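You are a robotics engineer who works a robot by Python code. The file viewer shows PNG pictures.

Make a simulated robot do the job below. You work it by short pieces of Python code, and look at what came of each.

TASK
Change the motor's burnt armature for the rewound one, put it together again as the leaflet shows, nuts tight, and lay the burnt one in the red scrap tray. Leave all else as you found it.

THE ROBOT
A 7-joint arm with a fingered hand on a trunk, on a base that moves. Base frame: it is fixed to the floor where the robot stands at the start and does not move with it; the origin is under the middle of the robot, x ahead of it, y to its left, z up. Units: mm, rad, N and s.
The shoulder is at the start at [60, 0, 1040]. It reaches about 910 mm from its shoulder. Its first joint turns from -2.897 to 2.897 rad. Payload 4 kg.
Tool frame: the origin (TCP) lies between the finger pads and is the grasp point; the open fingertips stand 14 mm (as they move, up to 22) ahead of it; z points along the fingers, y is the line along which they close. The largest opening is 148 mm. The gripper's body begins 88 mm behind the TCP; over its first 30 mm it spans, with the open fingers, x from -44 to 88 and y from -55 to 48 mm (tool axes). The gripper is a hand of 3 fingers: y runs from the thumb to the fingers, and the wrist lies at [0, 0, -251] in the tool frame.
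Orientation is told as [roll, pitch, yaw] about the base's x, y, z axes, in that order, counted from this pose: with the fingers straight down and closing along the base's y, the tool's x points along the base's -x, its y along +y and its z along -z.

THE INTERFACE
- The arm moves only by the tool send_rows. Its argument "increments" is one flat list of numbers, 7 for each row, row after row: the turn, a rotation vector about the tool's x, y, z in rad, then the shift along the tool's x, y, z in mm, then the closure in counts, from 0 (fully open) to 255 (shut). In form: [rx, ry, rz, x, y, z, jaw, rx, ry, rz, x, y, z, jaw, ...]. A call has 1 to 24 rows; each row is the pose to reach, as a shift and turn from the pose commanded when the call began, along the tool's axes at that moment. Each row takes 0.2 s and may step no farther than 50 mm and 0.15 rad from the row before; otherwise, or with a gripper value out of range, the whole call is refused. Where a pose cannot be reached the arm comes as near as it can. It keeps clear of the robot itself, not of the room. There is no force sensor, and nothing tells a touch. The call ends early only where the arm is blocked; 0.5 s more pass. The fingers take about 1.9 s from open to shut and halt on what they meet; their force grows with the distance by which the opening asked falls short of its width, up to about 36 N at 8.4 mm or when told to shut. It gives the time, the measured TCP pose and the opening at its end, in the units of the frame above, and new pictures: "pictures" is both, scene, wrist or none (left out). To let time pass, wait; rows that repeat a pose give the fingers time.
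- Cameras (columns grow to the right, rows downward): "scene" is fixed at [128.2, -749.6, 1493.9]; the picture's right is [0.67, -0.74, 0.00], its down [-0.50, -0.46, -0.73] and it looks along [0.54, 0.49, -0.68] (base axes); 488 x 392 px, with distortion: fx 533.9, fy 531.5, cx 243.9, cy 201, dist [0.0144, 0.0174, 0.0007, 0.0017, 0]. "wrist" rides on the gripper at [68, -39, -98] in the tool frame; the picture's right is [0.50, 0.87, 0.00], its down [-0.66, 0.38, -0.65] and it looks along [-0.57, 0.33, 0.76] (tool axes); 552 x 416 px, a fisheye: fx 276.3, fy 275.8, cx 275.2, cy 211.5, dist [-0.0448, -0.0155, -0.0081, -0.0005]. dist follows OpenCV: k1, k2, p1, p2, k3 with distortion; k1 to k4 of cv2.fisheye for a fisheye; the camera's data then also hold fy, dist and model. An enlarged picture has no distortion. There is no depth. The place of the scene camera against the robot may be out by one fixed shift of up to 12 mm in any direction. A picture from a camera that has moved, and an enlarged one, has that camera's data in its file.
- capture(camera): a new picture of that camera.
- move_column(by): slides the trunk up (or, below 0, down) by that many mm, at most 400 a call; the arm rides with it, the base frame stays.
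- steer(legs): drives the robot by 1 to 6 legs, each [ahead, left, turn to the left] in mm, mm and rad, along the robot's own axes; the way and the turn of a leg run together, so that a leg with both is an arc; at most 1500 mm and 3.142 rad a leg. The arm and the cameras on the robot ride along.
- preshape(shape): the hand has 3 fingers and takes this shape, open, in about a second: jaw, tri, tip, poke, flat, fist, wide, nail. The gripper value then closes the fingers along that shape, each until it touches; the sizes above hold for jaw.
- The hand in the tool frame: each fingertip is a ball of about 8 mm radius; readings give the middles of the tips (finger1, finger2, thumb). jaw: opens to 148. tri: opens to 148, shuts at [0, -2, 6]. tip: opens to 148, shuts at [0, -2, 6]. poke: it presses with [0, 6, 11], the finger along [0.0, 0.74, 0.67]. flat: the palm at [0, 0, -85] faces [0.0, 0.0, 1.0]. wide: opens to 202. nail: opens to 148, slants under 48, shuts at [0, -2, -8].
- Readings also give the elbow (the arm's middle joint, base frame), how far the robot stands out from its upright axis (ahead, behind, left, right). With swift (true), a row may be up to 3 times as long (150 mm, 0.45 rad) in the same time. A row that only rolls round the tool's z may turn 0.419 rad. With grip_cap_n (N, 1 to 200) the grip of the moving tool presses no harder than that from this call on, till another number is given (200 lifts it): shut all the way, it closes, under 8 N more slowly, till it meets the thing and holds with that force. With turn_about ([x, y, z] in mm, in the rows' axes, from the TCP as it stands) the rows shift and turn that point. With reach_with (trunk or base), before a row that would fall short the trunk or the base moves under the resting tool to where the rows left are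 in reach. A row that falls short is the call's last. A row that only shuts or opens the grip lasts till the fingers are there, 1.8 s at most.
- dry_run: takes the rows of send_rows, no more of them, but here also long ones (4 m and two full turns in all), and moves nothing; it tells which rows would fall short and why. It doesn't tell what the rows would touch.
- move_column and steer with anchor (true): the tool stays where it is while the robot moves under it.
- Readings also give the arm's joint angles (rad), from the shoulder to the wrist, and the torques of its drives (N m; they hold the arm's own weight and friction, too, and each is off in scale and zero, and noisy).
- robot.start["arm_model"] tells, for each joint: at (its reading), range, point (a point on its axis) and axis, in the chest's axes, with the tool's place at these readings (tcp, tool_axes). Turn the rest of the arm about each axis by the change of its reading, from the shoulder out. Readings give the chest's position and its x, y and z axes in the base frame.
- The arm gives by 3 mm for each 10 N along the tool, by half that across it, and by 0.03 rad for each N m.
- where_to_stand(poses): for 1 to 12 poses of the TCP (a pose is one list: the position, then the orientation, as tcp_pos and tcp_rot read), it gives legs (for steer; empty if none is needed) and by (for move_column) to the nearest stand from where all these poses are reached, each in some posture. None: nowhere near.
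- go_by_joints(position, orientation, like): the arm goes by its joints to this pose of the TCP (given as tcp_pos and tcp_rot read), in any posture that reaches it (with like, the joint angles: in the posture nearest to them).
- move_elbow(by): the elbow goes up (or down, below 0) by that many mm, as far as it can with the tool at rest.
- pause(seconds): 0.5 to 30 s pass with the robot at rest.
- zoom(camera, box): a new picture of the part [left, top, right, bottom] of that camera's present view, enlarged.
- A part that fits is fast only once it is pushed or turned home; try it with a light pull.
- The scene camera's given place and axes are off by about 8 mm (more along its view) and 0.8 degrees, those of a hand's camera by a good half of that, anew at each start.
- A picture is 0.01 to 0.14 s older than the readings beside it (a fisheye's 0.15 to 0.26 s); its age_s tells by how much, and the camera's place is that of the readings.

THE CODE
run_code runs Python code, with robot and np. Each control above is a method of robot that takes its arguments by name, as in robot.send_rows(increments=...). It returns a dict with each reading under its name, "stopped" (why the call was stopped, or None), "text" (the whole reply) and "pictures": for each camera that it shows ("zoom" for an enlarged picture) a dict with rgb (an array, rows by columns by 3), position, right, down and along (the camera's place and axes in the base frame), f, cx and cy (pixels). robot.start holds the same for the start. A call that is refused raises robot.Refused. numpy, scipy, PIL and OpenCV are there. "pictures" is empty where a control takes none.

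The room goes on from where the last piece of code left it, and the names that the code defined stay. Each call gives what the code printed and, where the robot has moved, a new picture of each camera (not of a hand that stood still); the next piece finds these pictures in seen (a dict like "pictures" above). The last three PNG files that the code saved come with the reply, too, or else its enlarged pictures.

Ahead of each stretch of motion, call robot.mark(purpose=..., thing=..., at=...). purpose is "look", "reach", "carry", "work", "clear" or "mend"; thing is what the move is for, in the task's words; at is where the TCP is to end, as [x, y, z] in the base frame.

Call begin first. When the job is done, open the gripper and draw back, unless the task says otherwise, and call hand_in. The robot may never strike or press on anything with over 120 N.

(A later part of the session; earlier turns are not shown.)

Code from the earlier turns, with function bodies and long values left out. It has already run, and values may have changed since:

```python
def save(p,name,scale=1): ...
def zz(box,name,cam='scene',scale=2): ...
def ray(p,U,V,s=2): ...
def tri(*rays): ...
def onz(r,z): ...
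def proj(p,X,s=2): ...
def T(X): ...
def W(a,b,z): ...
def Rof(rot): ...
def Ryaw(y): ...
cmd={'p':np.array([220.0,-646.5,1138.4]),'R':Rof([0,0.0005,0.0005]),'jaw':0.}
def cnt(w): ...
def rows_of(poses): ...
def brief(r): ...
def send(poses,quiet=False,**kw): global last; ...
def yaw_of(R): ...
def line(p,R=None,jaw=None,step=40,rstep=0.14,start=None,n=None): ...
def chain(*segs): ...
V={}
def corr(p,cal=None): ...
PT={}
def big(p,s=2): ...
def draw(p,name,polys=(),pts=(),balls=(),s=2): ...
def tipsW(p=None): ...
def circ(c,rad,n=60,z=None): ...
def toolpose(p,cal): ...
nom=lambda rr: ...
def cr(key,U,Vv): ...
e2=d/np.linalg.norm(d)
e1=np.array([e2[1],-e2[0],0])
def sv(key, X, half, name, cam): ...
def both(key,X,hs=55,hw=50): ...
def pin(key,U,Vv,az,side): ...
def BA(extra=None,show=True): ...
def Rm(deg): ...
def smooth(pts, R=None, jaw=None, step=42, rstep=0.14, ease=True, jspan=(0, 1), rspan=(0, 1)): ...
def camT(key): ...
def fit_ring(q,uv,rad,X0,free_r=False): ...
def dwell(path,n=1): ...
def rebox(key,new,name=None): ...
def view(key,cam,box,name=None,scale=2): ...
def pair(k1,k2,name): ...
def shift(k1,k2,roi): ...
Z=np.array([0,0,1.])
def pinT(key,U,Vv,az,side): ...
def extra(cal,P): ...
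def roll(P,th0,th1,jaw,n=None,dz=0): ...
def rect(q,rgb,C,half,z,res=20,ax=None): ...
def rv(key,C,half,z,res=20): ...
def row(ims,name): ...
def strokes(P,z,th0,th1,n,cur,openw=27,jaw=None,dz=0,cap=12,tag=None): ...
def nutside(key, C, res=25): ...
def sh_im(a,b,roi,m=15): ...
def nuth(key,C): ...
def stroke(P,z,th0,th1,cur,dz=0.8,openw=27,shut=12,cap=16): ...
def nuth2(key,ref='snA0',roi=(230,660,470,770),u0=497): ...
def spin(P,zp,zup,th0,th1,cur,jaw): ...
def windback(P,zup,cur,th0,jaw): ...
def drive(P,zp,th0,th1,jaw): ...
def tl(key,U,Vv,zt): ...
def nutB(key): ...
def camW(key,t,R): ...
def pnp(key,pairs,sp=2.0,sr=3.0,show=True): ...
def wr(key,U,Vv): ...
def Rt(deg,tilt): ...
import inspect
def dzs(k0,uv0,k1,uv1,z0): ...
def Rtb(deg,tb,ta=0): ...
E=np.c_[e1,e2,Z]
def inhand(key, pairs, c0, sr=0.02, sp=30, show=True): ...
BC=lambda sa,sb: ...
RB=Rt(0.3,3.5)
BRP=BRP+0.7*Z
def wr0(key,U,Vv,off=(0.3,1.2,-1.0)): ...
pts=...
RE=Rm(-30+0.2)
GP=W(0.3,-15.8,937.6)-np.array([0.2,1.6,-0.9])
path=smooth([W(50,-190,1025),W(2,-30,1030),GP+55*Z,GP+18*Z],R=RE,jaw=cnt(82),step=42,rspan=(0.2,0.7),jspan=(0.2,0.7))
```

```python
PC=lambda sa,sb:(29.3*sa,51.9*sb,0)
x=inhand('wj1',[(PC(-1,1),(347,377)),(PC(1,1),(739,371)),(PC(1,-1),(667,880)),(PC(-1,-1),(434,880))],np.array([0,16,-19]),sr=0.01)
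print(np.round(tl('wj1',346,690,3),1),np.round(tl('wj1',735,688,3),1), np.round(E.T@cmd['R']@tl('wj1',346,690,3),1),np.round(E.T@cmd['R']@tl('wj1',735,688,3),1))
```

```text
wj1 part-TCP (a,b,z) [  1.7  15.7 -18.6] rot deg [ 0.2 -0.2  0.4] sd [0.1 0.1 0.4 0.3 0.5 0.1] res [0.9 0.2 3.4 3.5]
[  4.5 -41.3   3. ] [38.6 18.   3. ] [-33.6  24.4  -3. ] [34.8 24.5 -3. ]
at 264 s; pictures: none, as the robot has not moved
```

```python
RE=Rm(-29.5)
GP=cmd['p']+1.1*e1-0.7*e2-17.7*Z
robot.mark(purpose='reach',thing='brush plate',at=[float(x) for x in GP])
r=send([(GP+6*Z,RE,cnt(80)),(GP,RE,cnt(77)),(GP,RE,cnt(76)),(GP,RE,cnt(52))],grip_cap_n=5)
print(np.linalg.norm(np.array(r['fingertips'])[:,:2],axis=1))
rebox('sj1','sj2','c.png'); rebox('wj1','wj2','b.png')
print(shift('sj1','sj2',(620,345,690,400)),shift('sj1','sj2',(500,690,580,750)))
```

```text
t 266.2 stop None tcp [450.3, -410.0, 938.0] rot [0.001, 0.002, -2.253] w 68.6 
 tips [[35.6, 20.9, 5.8], [-36.3, 20.5, 5.0], [-0.4, -42.1, 4.8]] 
 q [-1.927, -0.803, -1.944, 2.136, -0.983, 0.932, 1.255] tau [-0.55, 15.59, 3.6, -2.48, -0.11, -0.01, 0.05] elbow [203.2, -532.8, 1364.0] 
 cmd [ 451.1 -412.3  938.8] err [-0.8  2.3 -0.8]
[41.3 41.7 42.1]
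(0.02, -0.06, 0.996) (0.93, -6.54, 0.963)
at 266 s; pictures: scene, wrist, c.png, b.png
```

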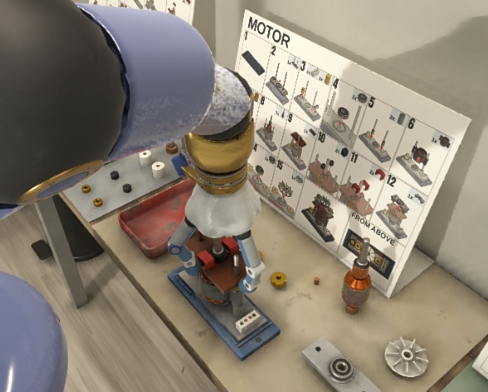

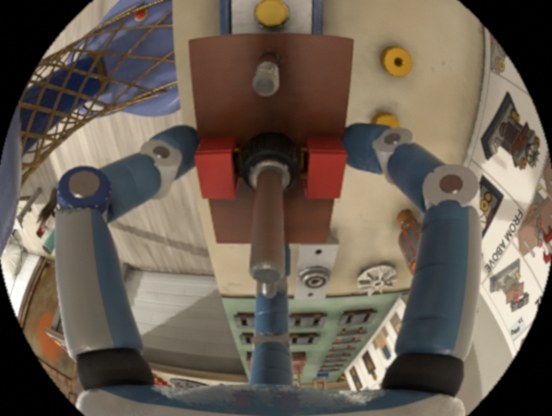

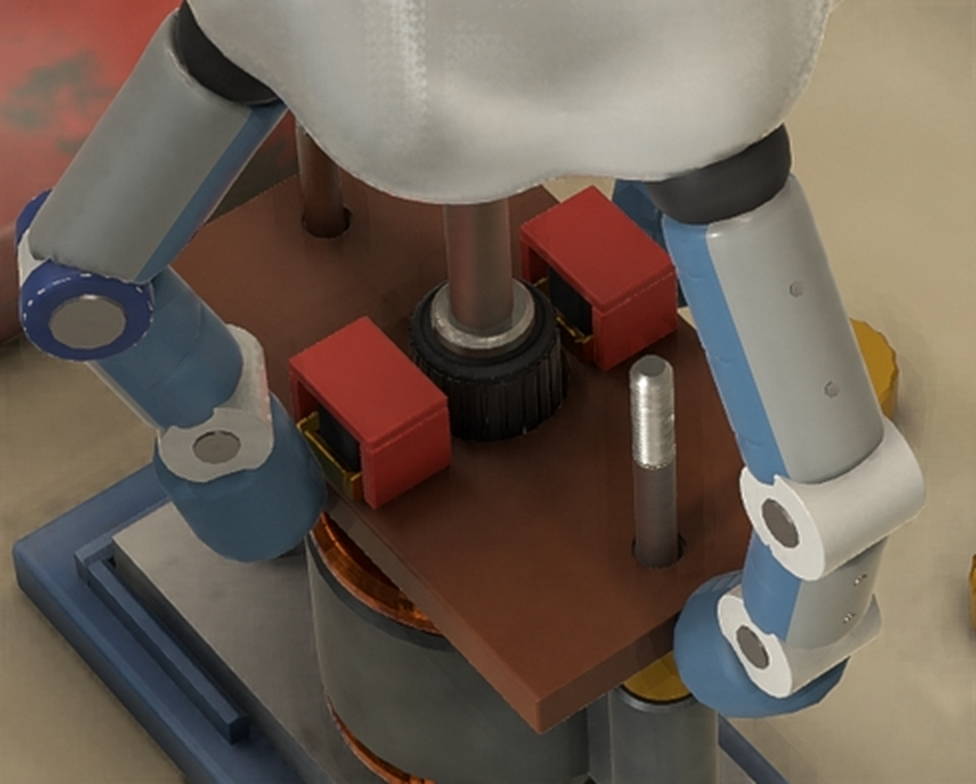

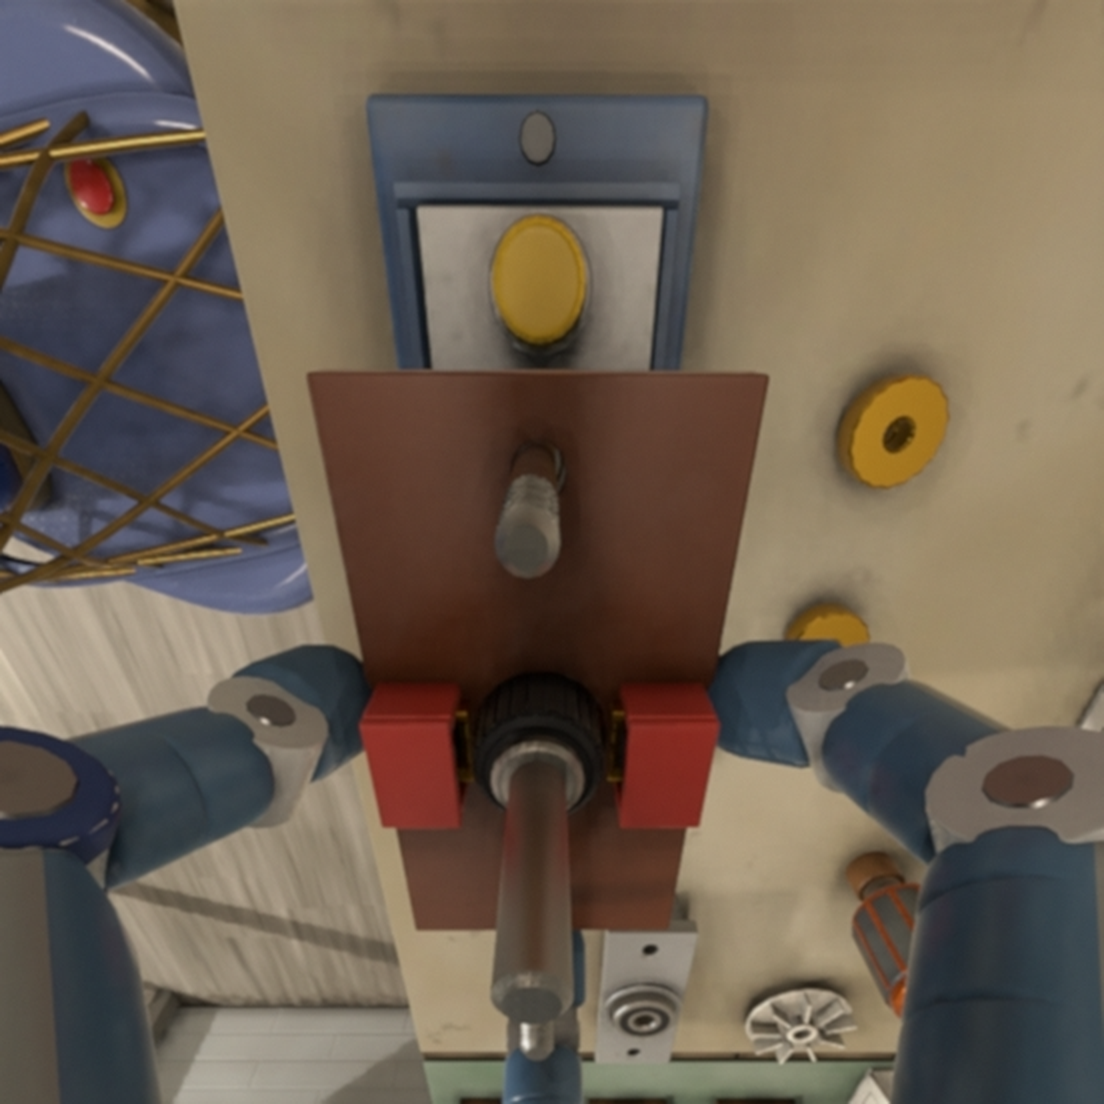

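```python
robot.mark(purpose='carry',thing='brush plate',at=[float(x) for x in GP+80*Z])
r=send([(GP+dz*Z,RE,cnt(52)) for dz in (2,5,9,14,19)])
rebox('sj1','sj3','c.png'); rebox('wj1','wj3','b.png')
for roi in [(290,350,350,410),(720,350,790,410),(360,690,470,830),(620,690,730,830)]: print(shift('wj2','wj3',roi))
print(shift('sj1','sj3',(620,345,690,400)))
```

```text
t 267.6 stop None tcp [450.1, -412.0, 956.6] rot [0.001, 0.003, -2.253] w 68.2 
 tips [[35.8, 20.8, 5.3], [-36.3, 20.5, 5.0], [0.4, -42.3, 6.3]] 
 q [-1.894, -0.775, -1.894, 2.124, -0.934, 0.969, 1.22] tau [-0.59, 15.51, 3.58, -3.08, -0.13, -0.05, 0.05] elbow [193.7, -532.6, 1372.0] 
 cmd [ 451.1 -412.3  957.8] err [-1.   0.3 -1.2]
(-3.37, -4.43, 0.991)
(-2.88, -3.98, 0.992)
(-3.87, -2.82, 0.964)
(-3.35, -1.49, 0.986)
(-0.05, -0.11, 0.981)
at 268 s; pictures: scene, wrist, c.png, b.png
```

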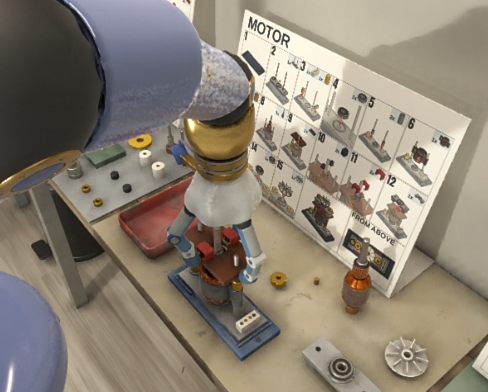

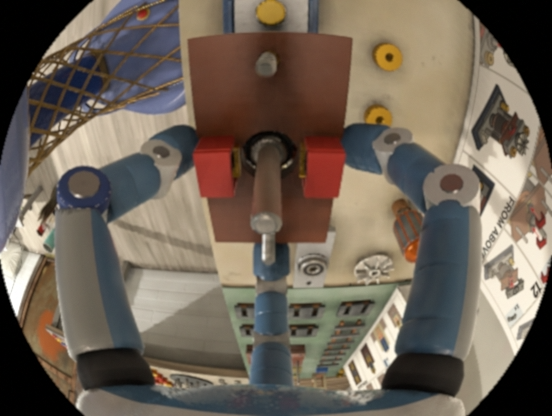

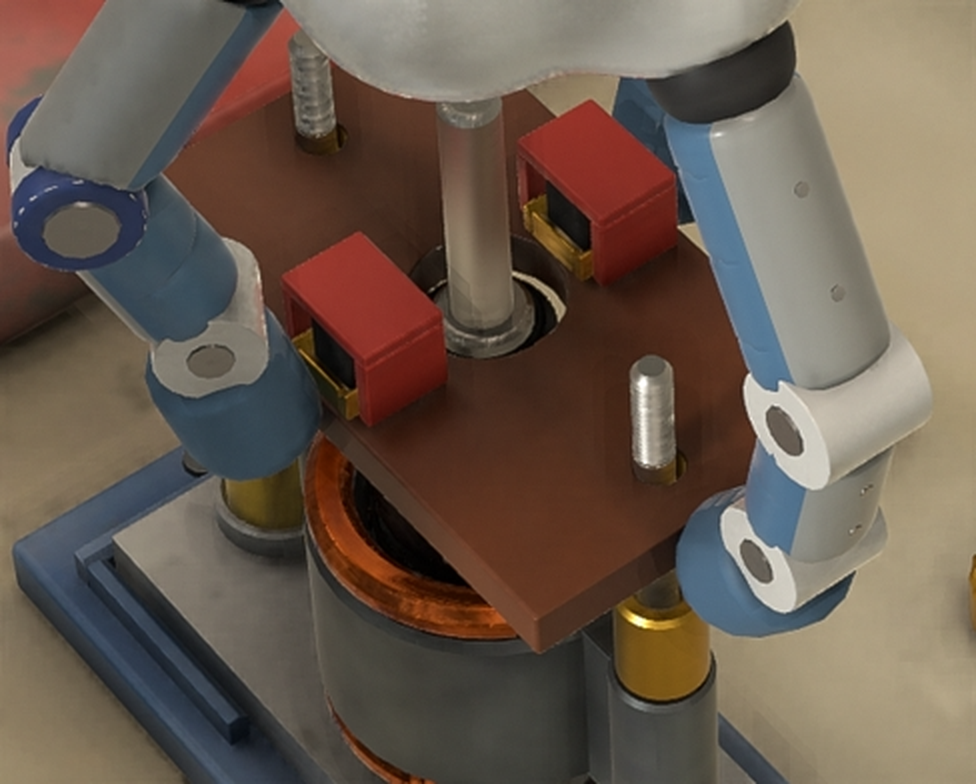

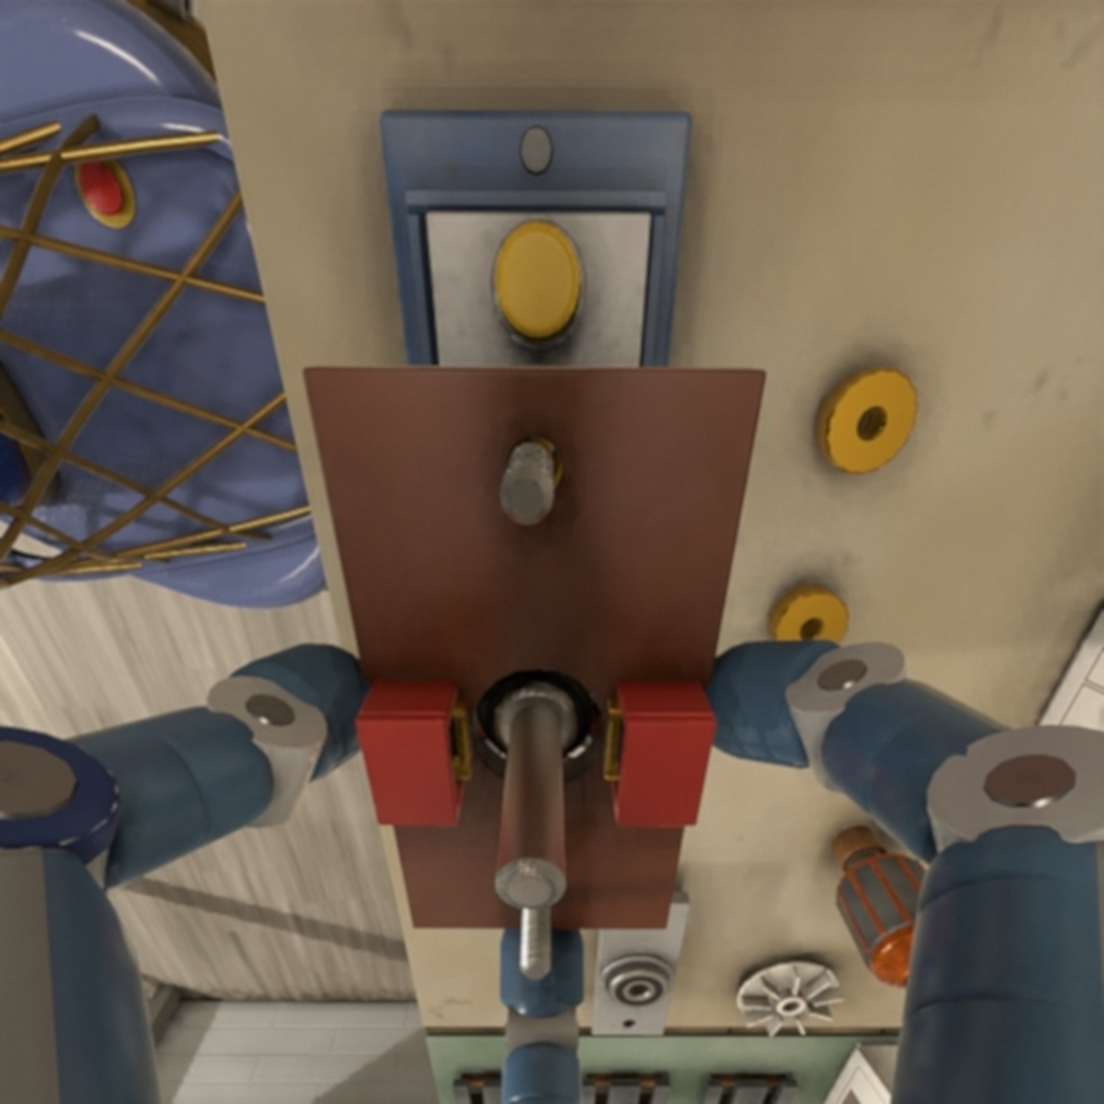

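```python
GPm=GP.copy()
PLP=W(137.4,-246.6,856.2)
robot.mark(purpose='carry',thing='brush plate',at=[float(x) for x in PLP])
path=[(GP+dz*Z-0.4*e1,RE,cnt(52)) for dz in (28,40,54)]
keep=dict(cmd); cmd['p']=path[-1][0]
path+=smooth([GP+102*Z,W(125,-240,1025),PLP+90*Z,PLP+9*Z],step=32)
cmd.update(keep)
print([tuple(np.round(T(p)).tolist()) for p,_,_ in path],len(path))
print(robot.dry_run(increments=rows_of(path[:24]))['text'])
```

```text
[(1.0, -18.0, 967.0), (1.0, -18.0, 979.0), (1.0, -18.0, 993.0), (1.0, -18.0, 1007.0), (4.0, -23.0, 1035.0), (17.0, -47.0, 1039.0), (31.0, -72.0, 1037.0), (45.0, -97.0, 1035.0), (59.0, -122.0, 1033.0), (73.0, -147.0, 1032.0), (87.0, -173.0, 1030.0), (102.0, -198.0, 1028.0), (116.0, -223.0, 1026.0), (127.0, -241.0, 1008.0), (132.0, -244.0, 980.0), (136.0, -246.0, 952.0), (137.0, -247.0, 923.0), (137.0, -247.0, 894.0), (137.0, -247.0, 875.0), (137.0, -247.0, 865.0)] 20
every row is in reach
fingertips at the last pose, as now bent (base frame): [[585.0, -645.0, 859.0], [539.0, -700.0, 859.0], [514.0, -633.0, 858.0]]
at 268 s; pictures: scene, wrist
```

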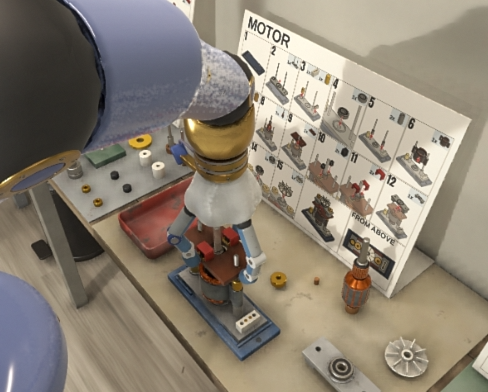

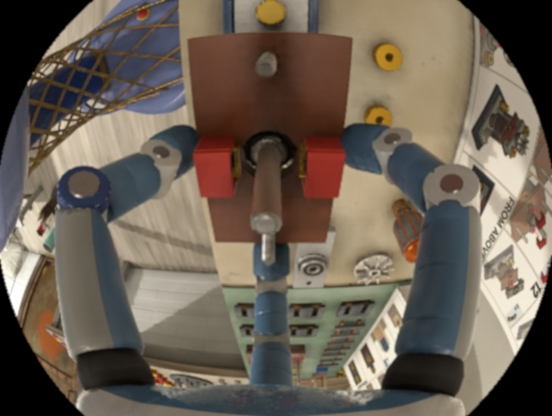

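```python
C=cmd['p']+cmd['R']@np.array([68.3,-39.4,-97.8])
sv('cam',C,60,'a.png','scene'); _=draw(V['cam'],'a.png',balls=[(C,20)],pts=[C])
```

```text
at 268 s; pictures: a.png
```

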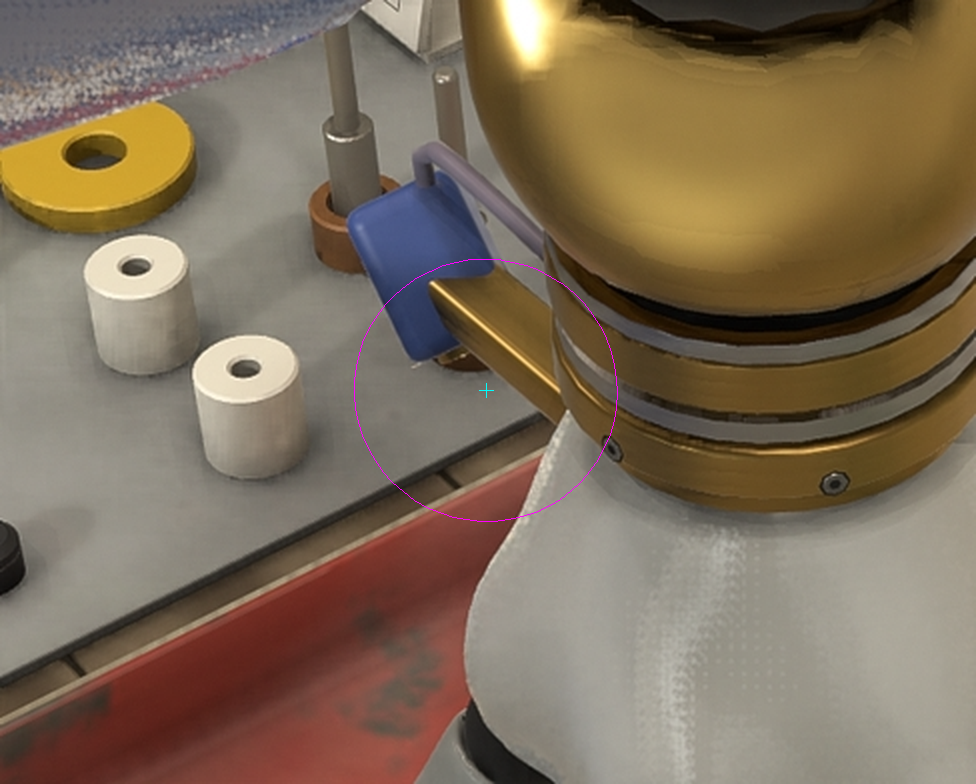

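```python
RPF=Rm(-14.5)
PLP=W(142.0,-246.2,856.2)
robot.mark(purpose='carry',thing='brush plate',at=[float(x) for x in PLP])
path=[(GP+dz*Z-0.4*e1,RE,cnt(52)) for dz in (28,40,54)]
keep=dict(cmd); cmd['p']=path[-1][0]
path+=smooth([GP+102*Z,W(130,-240,1025),PLP+90*Z,PLP+9*Z],R=RPF,step=32,rspan=(0.2,0.6))
cmd.update(keep)
path+=[(PLP+5*Z,RPF,cnt(52))]
r=send(dwell(path))
rebox('wj1','wk1','b.png')
for roi in [(290,350,350,410),(720,350,790,410),(360,690,470,830),(620,690,730,830)]: print(shift('wj3','wk1',roi))
sv('sk1',W(138,-230,850),60,'a.png','scene')
```

```text
t 272.1 stop None tcp [551.6, -658.7, 859.9] rot [0.002, 0.001, -1.997] w 68.0 
 tips [[35.4, 20.0, 5.0], [-35.5, 19.3, 6.7], [0.4, -42.3, 6.3]] 
 q [-1.984, -1.312, -2.077, 1.213, -1.127, 1.211, 0.337] tau [0.3, 27.5, 4.49, -2.01, -0.07, -0.01, 0.07] elbow [245.5, -599.0, 1208.4] 
 cmd [ 550.8 -661.   861.2] err [ 0.8  2.3 -1.3]
(0.06, -5.9, 0.932)
(2.94, -6.32, 0.987)
(0.43, -11.38, 0.783)
(47.81, 47.24, 0.719)
at 272 s; pictures: scene, wrist, b.png, a.png
```

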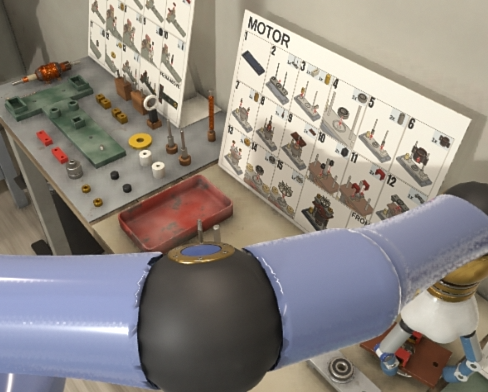

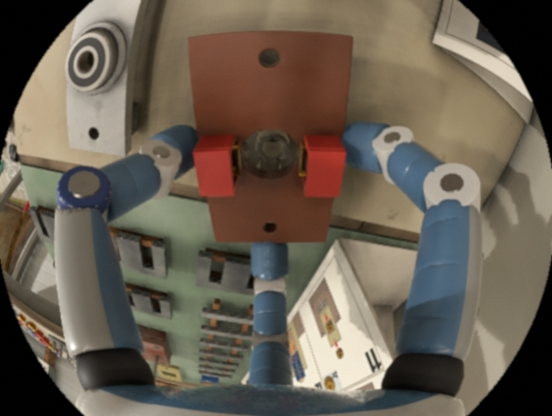

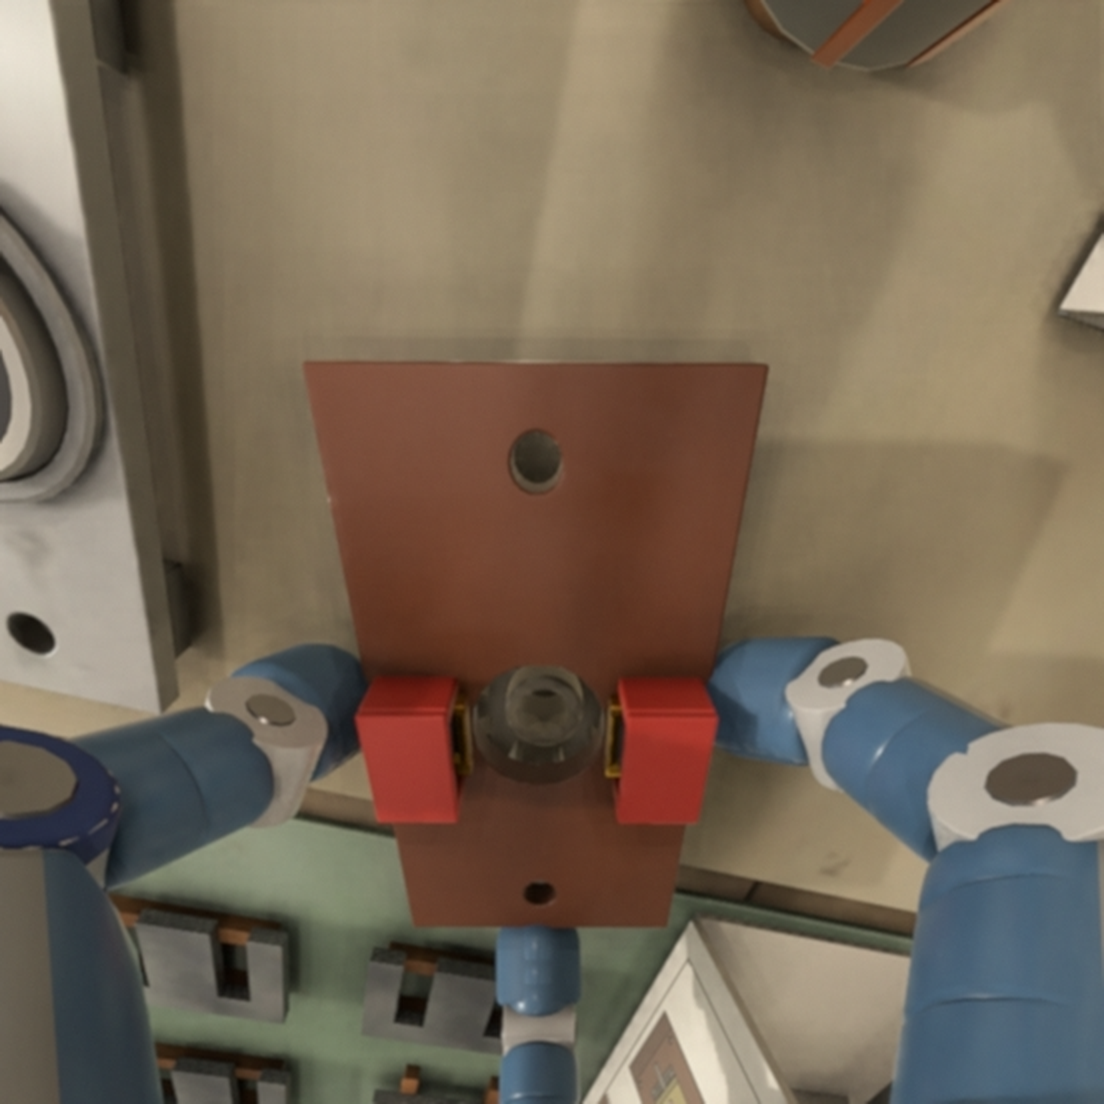

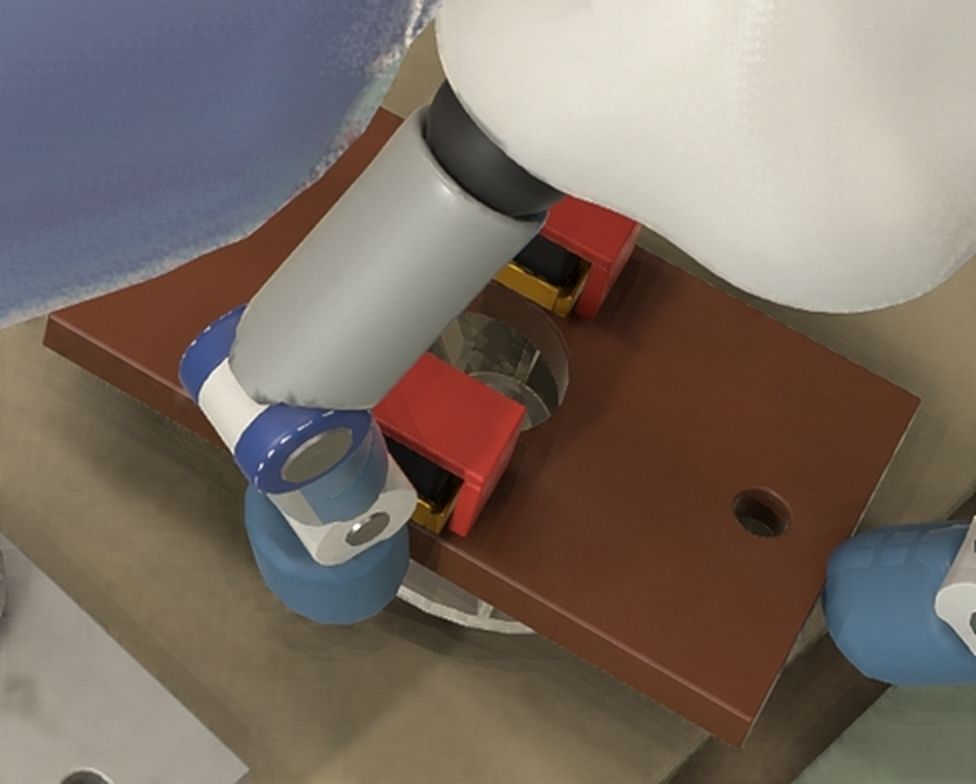

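```python
x=inhand('wk1',[(PC(-1,1),(305,364)),(PC(1,1),(767,366)),(PC(1,-1),(667,926)),(PC(-1,-1),(414,926))],np.array([0,16,0]),sr=0.03)
PLP=PLP+0.8*e1-1.5*e2
r=send([(PLP+2*Z,RPF,cnt(52)),(PLP,RPF,cnt(52)),(PLP,RPF,cnt(52)),(PLP,RPF,cnt(80))])
rebox('wj1','wk2','b.png')
for roi in [(290,350,350,410),(720,350,790,410),(390,890,450,940),(640,890,690,940)]: print(shift('wk1','wk2',roi))
```

```text
wk1 part-TCP (a,b,z) [-4.2 16.9 -1.3] rot deg [-0.1  0.4 14.7] sd [0.1 0.1 0.3 0.3 0.6 0.1] res [1.  0.5 2.4 1.9]
t 273.8 stop None tcp [551.3, -661.2, 854.3] rot [0.002, 0.003, -1.997] w 79.3 
 tips [[41.5, 23.4, 6.8], [-41.3, 22.7, 4.8], [-0.3, -47.5, 6.4]] 
 q [-1.986, -1.323, -2.08, 1.204, -1.131, 1.206, 0.332] tau [-0.2, 26.38, 4.33, -2.09, -0.07, 0.03, 0.06] elbow [250.1, -596.7, 1207.2] 
 cmd [ 551.3 -662.6  856.2] err [-0.   1.4 -1.9]
(-1.56, 2.71, 0.968)
(-0.71, -0.18, 0.993)
(1.93, 4.51, 0.878)
(7.53, 9.93, 0.799)
at 274 s; pictures: scene, wrist, b.png
```

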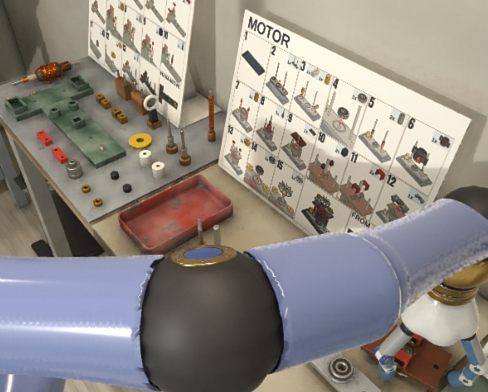

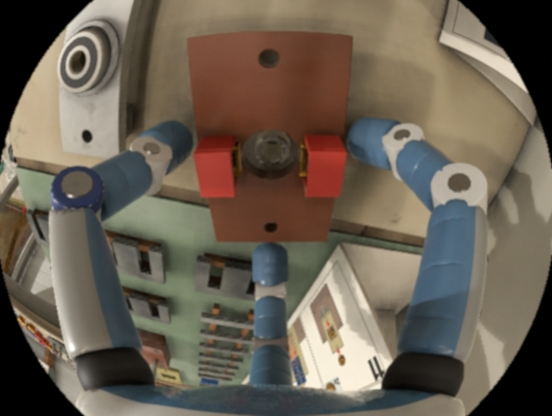

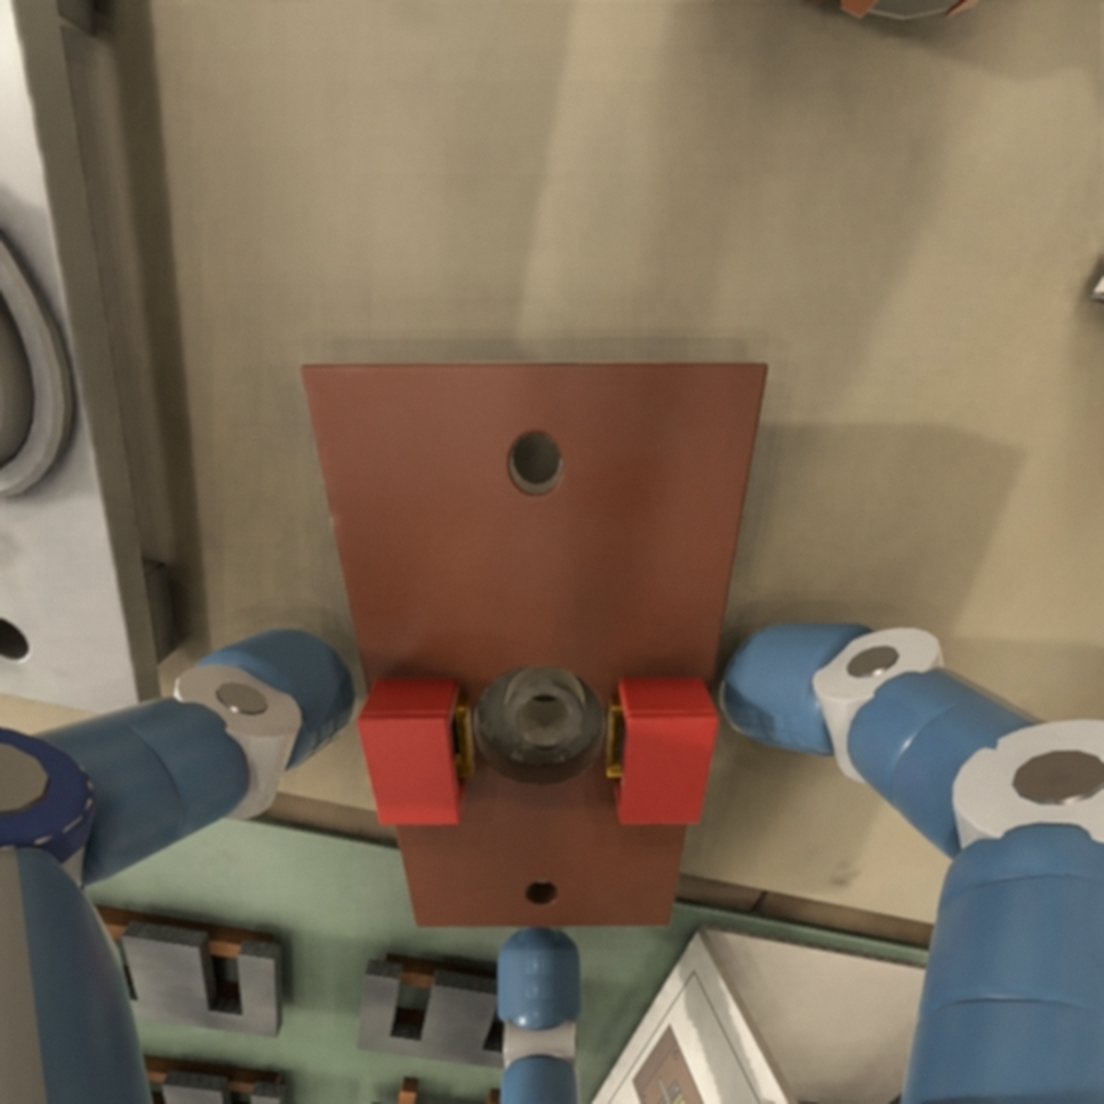

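```python
RA=Rm(-60)
GA=W(0.8,1.0,946.5)-np.array([-0.5,1.6,-0.9])
robot.mark(purpose='clear',thing='brush plate',at=[float(x) for x in PLP+45*Z])
send([(PLP+10*Z,RPF,cnt(82)),(PLP+45*Z,RPF,cnt(82))],quiet=True)
robot.mark(purpose='reach',thing='burnt armature',at=[float(x) for x in GA])
path=smooth([W(125,-240,1030),W(4,-8,1035),GA+60*Z,GA+20*Z],R=RA,jaw=cnt(46),step=42,rspan=(0.2,0.75),jspan=(0.2,0.7))
for p,R,j in path: print(np.round(T(p),1),round(j))
r=send(dwell(path))
print(r['text'][-900:])
both('l1',W(0,0,935),70,60)
```

```text
[ 140.1 -246.5  920.5] 114
[ 134.8 -244.2  959.1] 114
[ 129.5 -241.9  997.7] 118
[ 118.4 -227.  1028.8] 127
[ 100.3 -192.6 1031. ] 137
[  82.2 -158.  1031.8] 146
[  64.2 -123.4 1032.5] 156
[  46.1  -88.8 1033.3] 165
[  28.1  -54.2 1034. ] 175
[  10.   -19.6 1034.8] 176
[   1.8   -1.2 1006.4] 176
[  1.6  -0.5 980.4] 176
[  1.6  -0.5 967.4] 176
t 277.7 stop None tcp [453.1, -394.6, 965.8] rot [-0.002, -0.002, -2.784] w 46.4 
 tips [[26.6, 16.0, 5.5], [-26.9, 16.6, 6.3], [0.1, -31.5, 5.5]] 
 q [-1.972, -0.675, -1.962, 2.117, -0.813, 0.918, 1.703] tau [0.5, 15.16, 2.67, -2.8, -0.12, -0.06, 0.09] elbow [198.7, -500.8, 1395.1] 
 cmd [ 454.2 -395.   967.4] err [-1.1  0.4 -1.6]
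clock: 277.7
tcp_pos: [453.1, -394.6, 965.8]
tcp_rot: [-0.002, -0.002, -2.784]
grip_width: 46.4
shape: jaw
fingertips: [[26.6, 16.0, 5.5], [-26.9, 16.6, 6.3], [0.1, -31.5, 5.5]]
joint angles: [-1.972, -0.675, -1.962, 2.117, -0.813, 0.918, 1.703]
joint torques: [0.5, 15.16, 2.67, -2.8, -0.12, -0.06, 0.09]
elbow: [198.7, -500.8, 1395.1]
joints allow a turn about the tool's z of: [1.745, -5.061]
trunk travel left (down, up): [-575.0, 15.0]
robot x, y, heading: [24.2, -310.7, -0.002]
stands out: [505.0, 299.0, 316.0, 286.0]
chest position: [24.7, -309.3, 1140.5]
chest axes: [[1.0, 0.0015, -0.0001], [-0.0015, 1.0, 0.0], [0.0001, 0.0, 1.0]]
at 278 s; pictures: scene, wrist, a.png, b.png
```

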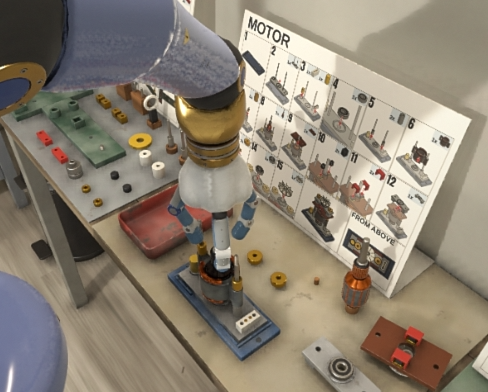

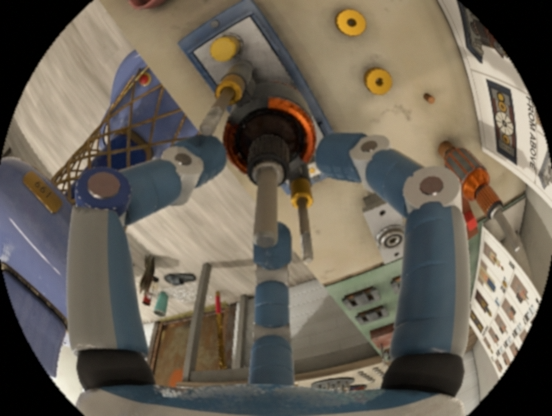

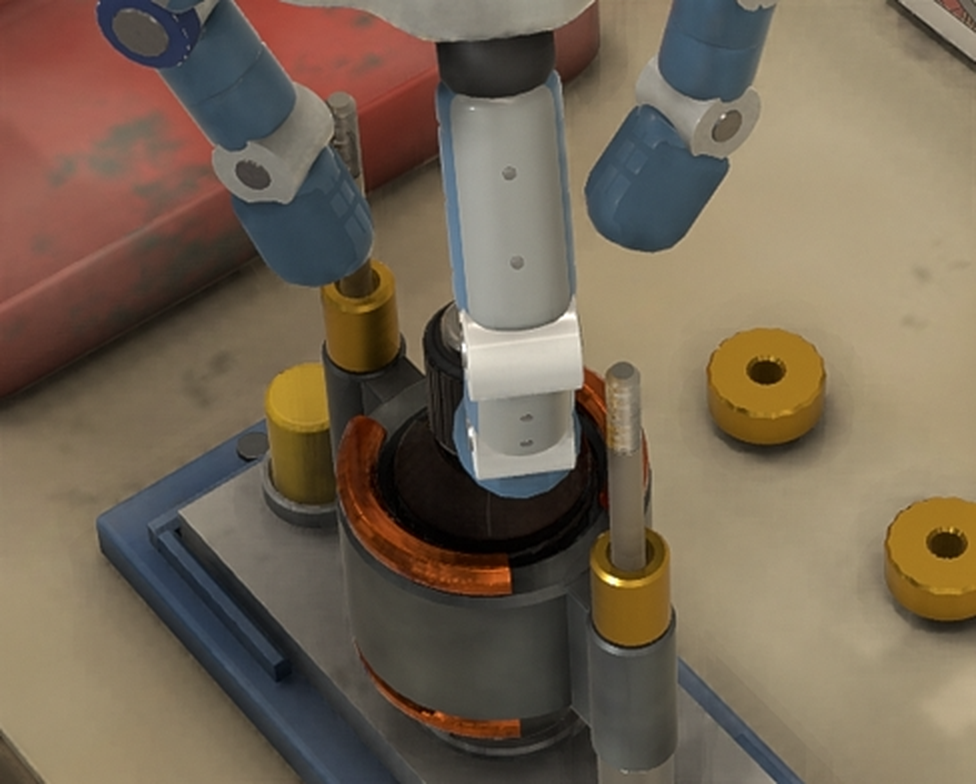

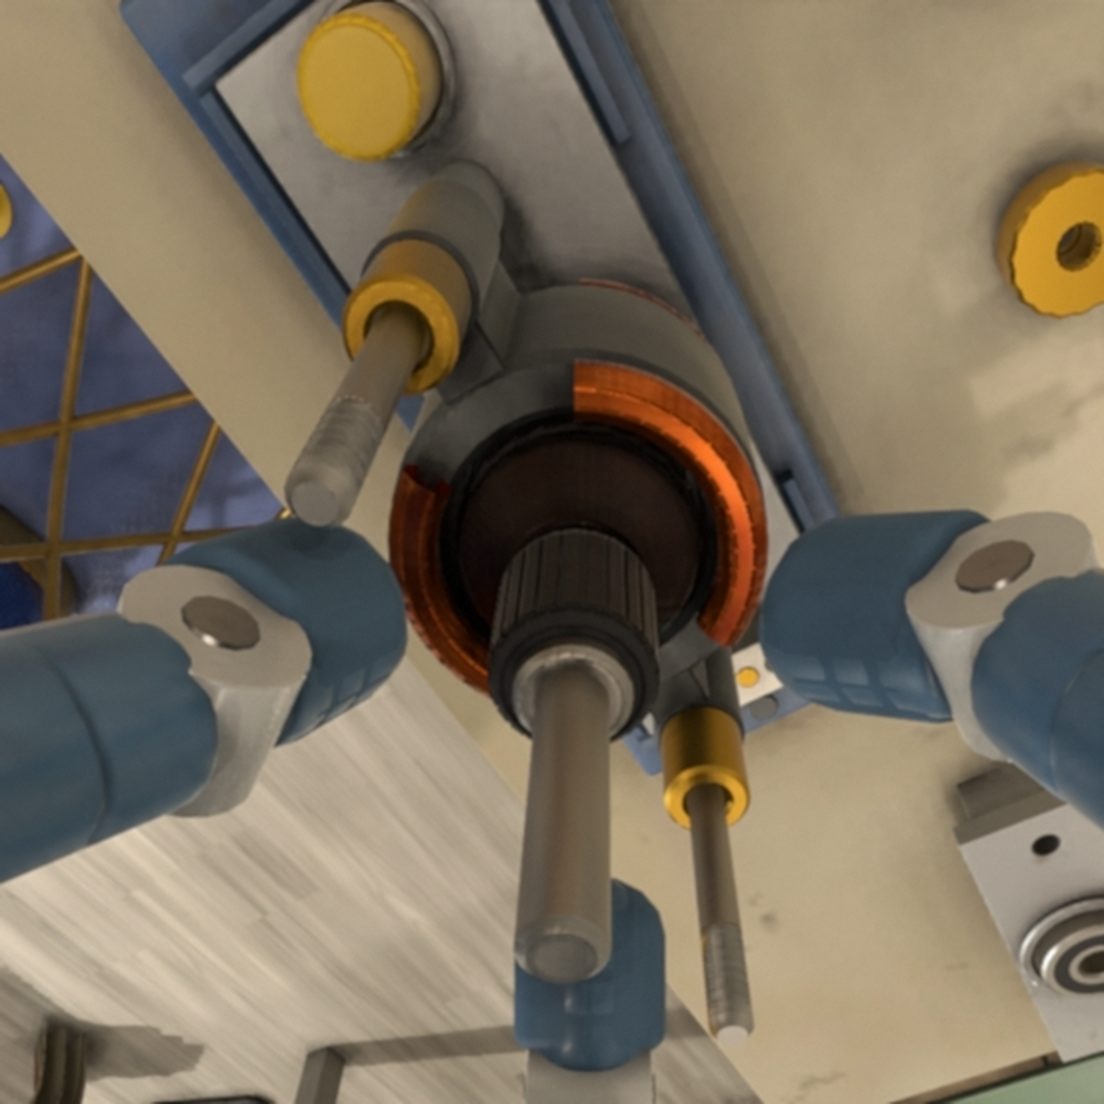

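```python
sv('arm',W(147,-127,905),62,'a.png','scene')
sv('tray',W(47,191,845),85,'c.png','scene')
print([k for k in V])
```

```text
['w1a', 'w1b', 's1', 'w2a', 'w2b', 's2', 'w3a', 's3', 'pm', 'pb', 'pt', 'pr', 'pw', 's3f', 'w3f', 's3g', 's3m', 'w3m', 's4', 'w4', 's5', 'w5', 's5b', 'w5n', 's6', 'w6', 'w6r', 'w7r', 's7', 'w8r', 's8', 's8b', 'w8b', 'w9r', 's9b', 'w10', 's10', 's11', 'w11', 's12', 'w12', 's13', 'w13', 's14', 'w14', 's15', 'w15', 'wst', 's16', 'w16', 's17', 'w17', 'wn0', 'wn1', 's18', 'wn2', 's19', 'wn3', 's20', 's21', 'w21', 's22', 's23', 'snA0', 'snA1', 's24', 'snA2', 'snA3', 'wn4', 'wn5', 'snA4', 'snA5', 'wn6', 'snA6', 'w25', 'snA7', 's25', 'w26', 'snA8', 'snA9', 's26', 'w27', 'wn7', 'wn8', 's28', 'wn9', 's29', 'wn10', 's30', 'snB0', 'wn11', 'wn12', 'wn13', 'snB1', 'snB2', 'snB3', 'snB4', 'wn14', 'wn15', 'wn16', 's31', 's32', 'w32', 's33', 'w33', 's34', 's35', 'w35', 'w36', 'w37', 's37', 'w38', 's38', 'w39', 's39', 'sg1', 'wg1', 'sg2', 'wg2', 'sg3', 'wg3', 'z1', 'sg4', 'wg4', 'z2', 'sg5', 'z3', 'wg5', 'sg6', 'wg6', 'sg7', 'wg7', 'z4', 'sh1', 'wh1', 'sh2', 'wh2', 'sh3', 'wh3', 'sh4', 'wh4', 'sh5', 'wh5', 'si1', 'wi1', 'wi2', 's0', 'wn', 'sj1', 'wj1', 'sj2', 'wj2', 'sj3', 'wj3', 'cam', 'wk1', 'sk1', 'wk2', 'sl1', 'wl1', 'arm', 'tray']
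at 278 s; pictures: a.png, c.png
```

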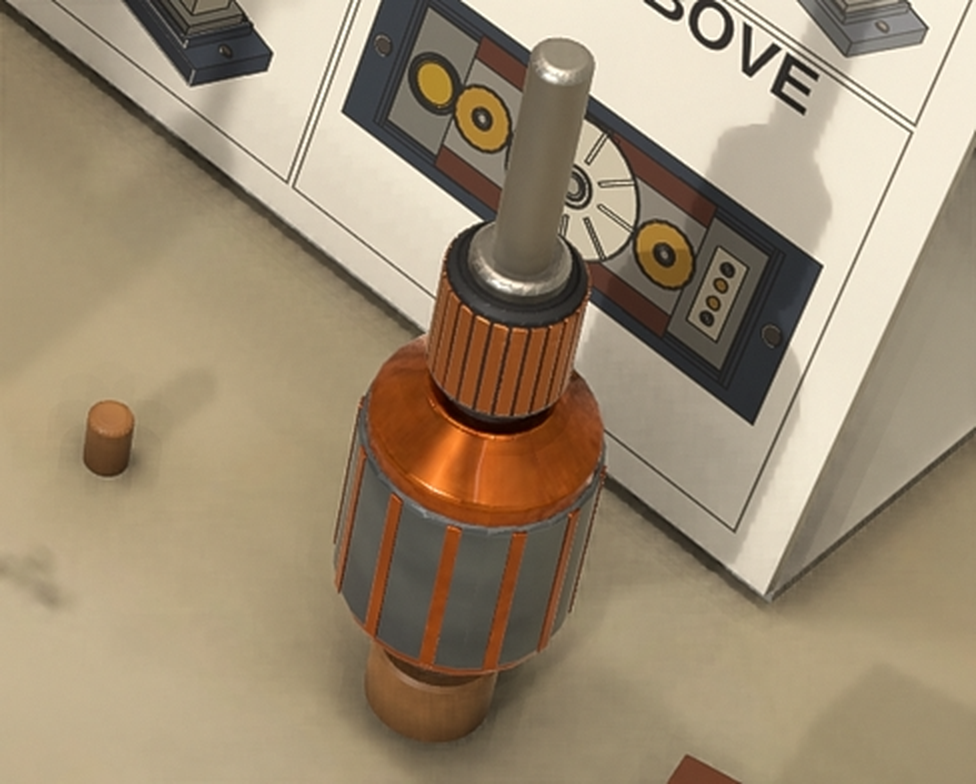

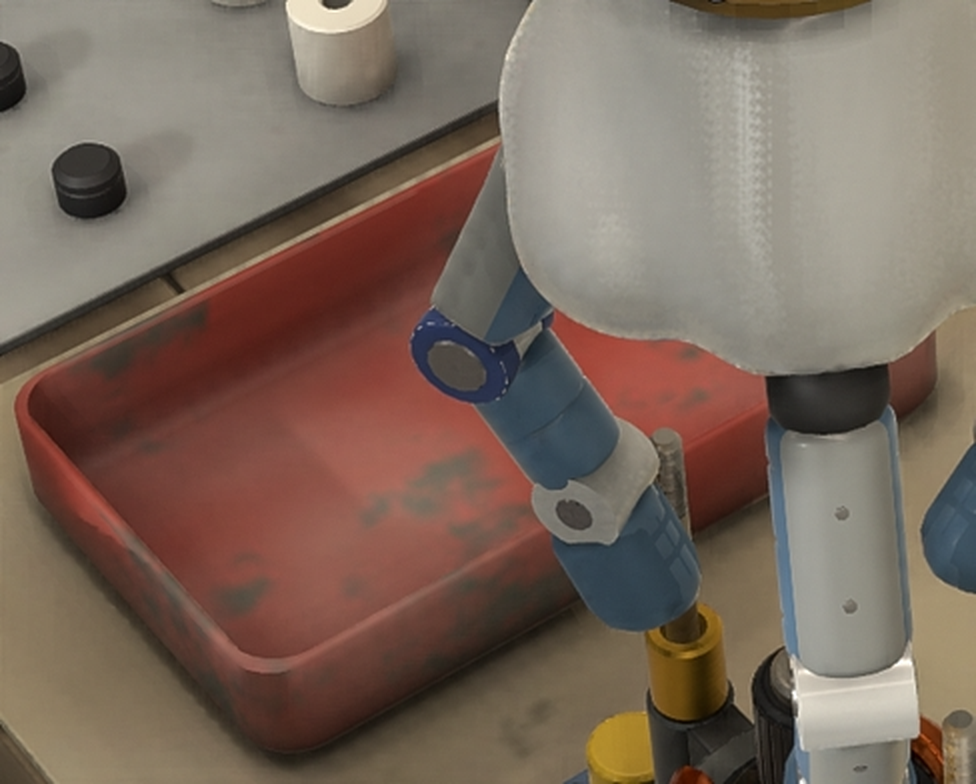

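```python
print(PT['arm'],T(PT['arm']))
top=onz(cr('arm',562,58),980.3); print('top',T(top))
def hz(key,uv,C,rad):
    # height at which the ray meets the near side of an upright cylinder
    o,d=cr(key,*uv); oc=o[:2]-C[:2]; a=d[:2]@d[:2]; b=2*oc@d[:2]; c=oc@oc-rad**2; t=(-b-np.sqrt(b*b-4*a*c))/(2*a); return (o+d*t)[2]
C=PT['arm']
for nm,uv,rad in [('collar top',(515,286),7.5),('comm top',(508,329),12.3),('comm bot',(492,417),12.3),('body top',(470,530),21),('body bot',(445,668),21),('cup top',(425,686),11.5),('cup bot',(418,741),11.5)]:
    print(nm,round(hz('arm',uv,C,rad),1))
draw(V['arm'],'a.png',polys=[circ(C,4.4,z=979.5),circ(C,12.3,z=932),circ(C,12.3,z=912),circ(C,21,z=896),circ(C,21,z=860),circ(C,11.5,z=829.3),circ(C,11.5,z=843)])
rect=lambda a0,a1,b0,b1,z:[W(a0,b0,z),W(a1,b0,z),W(a1,b1,z),W(a0,b1,z),W(a0,b0,z)]
_=draw(V['pt'],'c.png',polys=[rect(-36,131,142,240,856),(rect(-36,131,142,240,829.3),'cyan')])
```

```text
[ 575.5 -544.5  980.4] [ 146.6 -127.2  980.4]
top [ 146.7 -127.2  980.3]
collar top 939.0
comm top 934.8
comm bot 914.4
body top 897.9
body bot 863.1
cup top 844.9
cup bot 830.2
at 278 s; pictures: a.png, c.png
```

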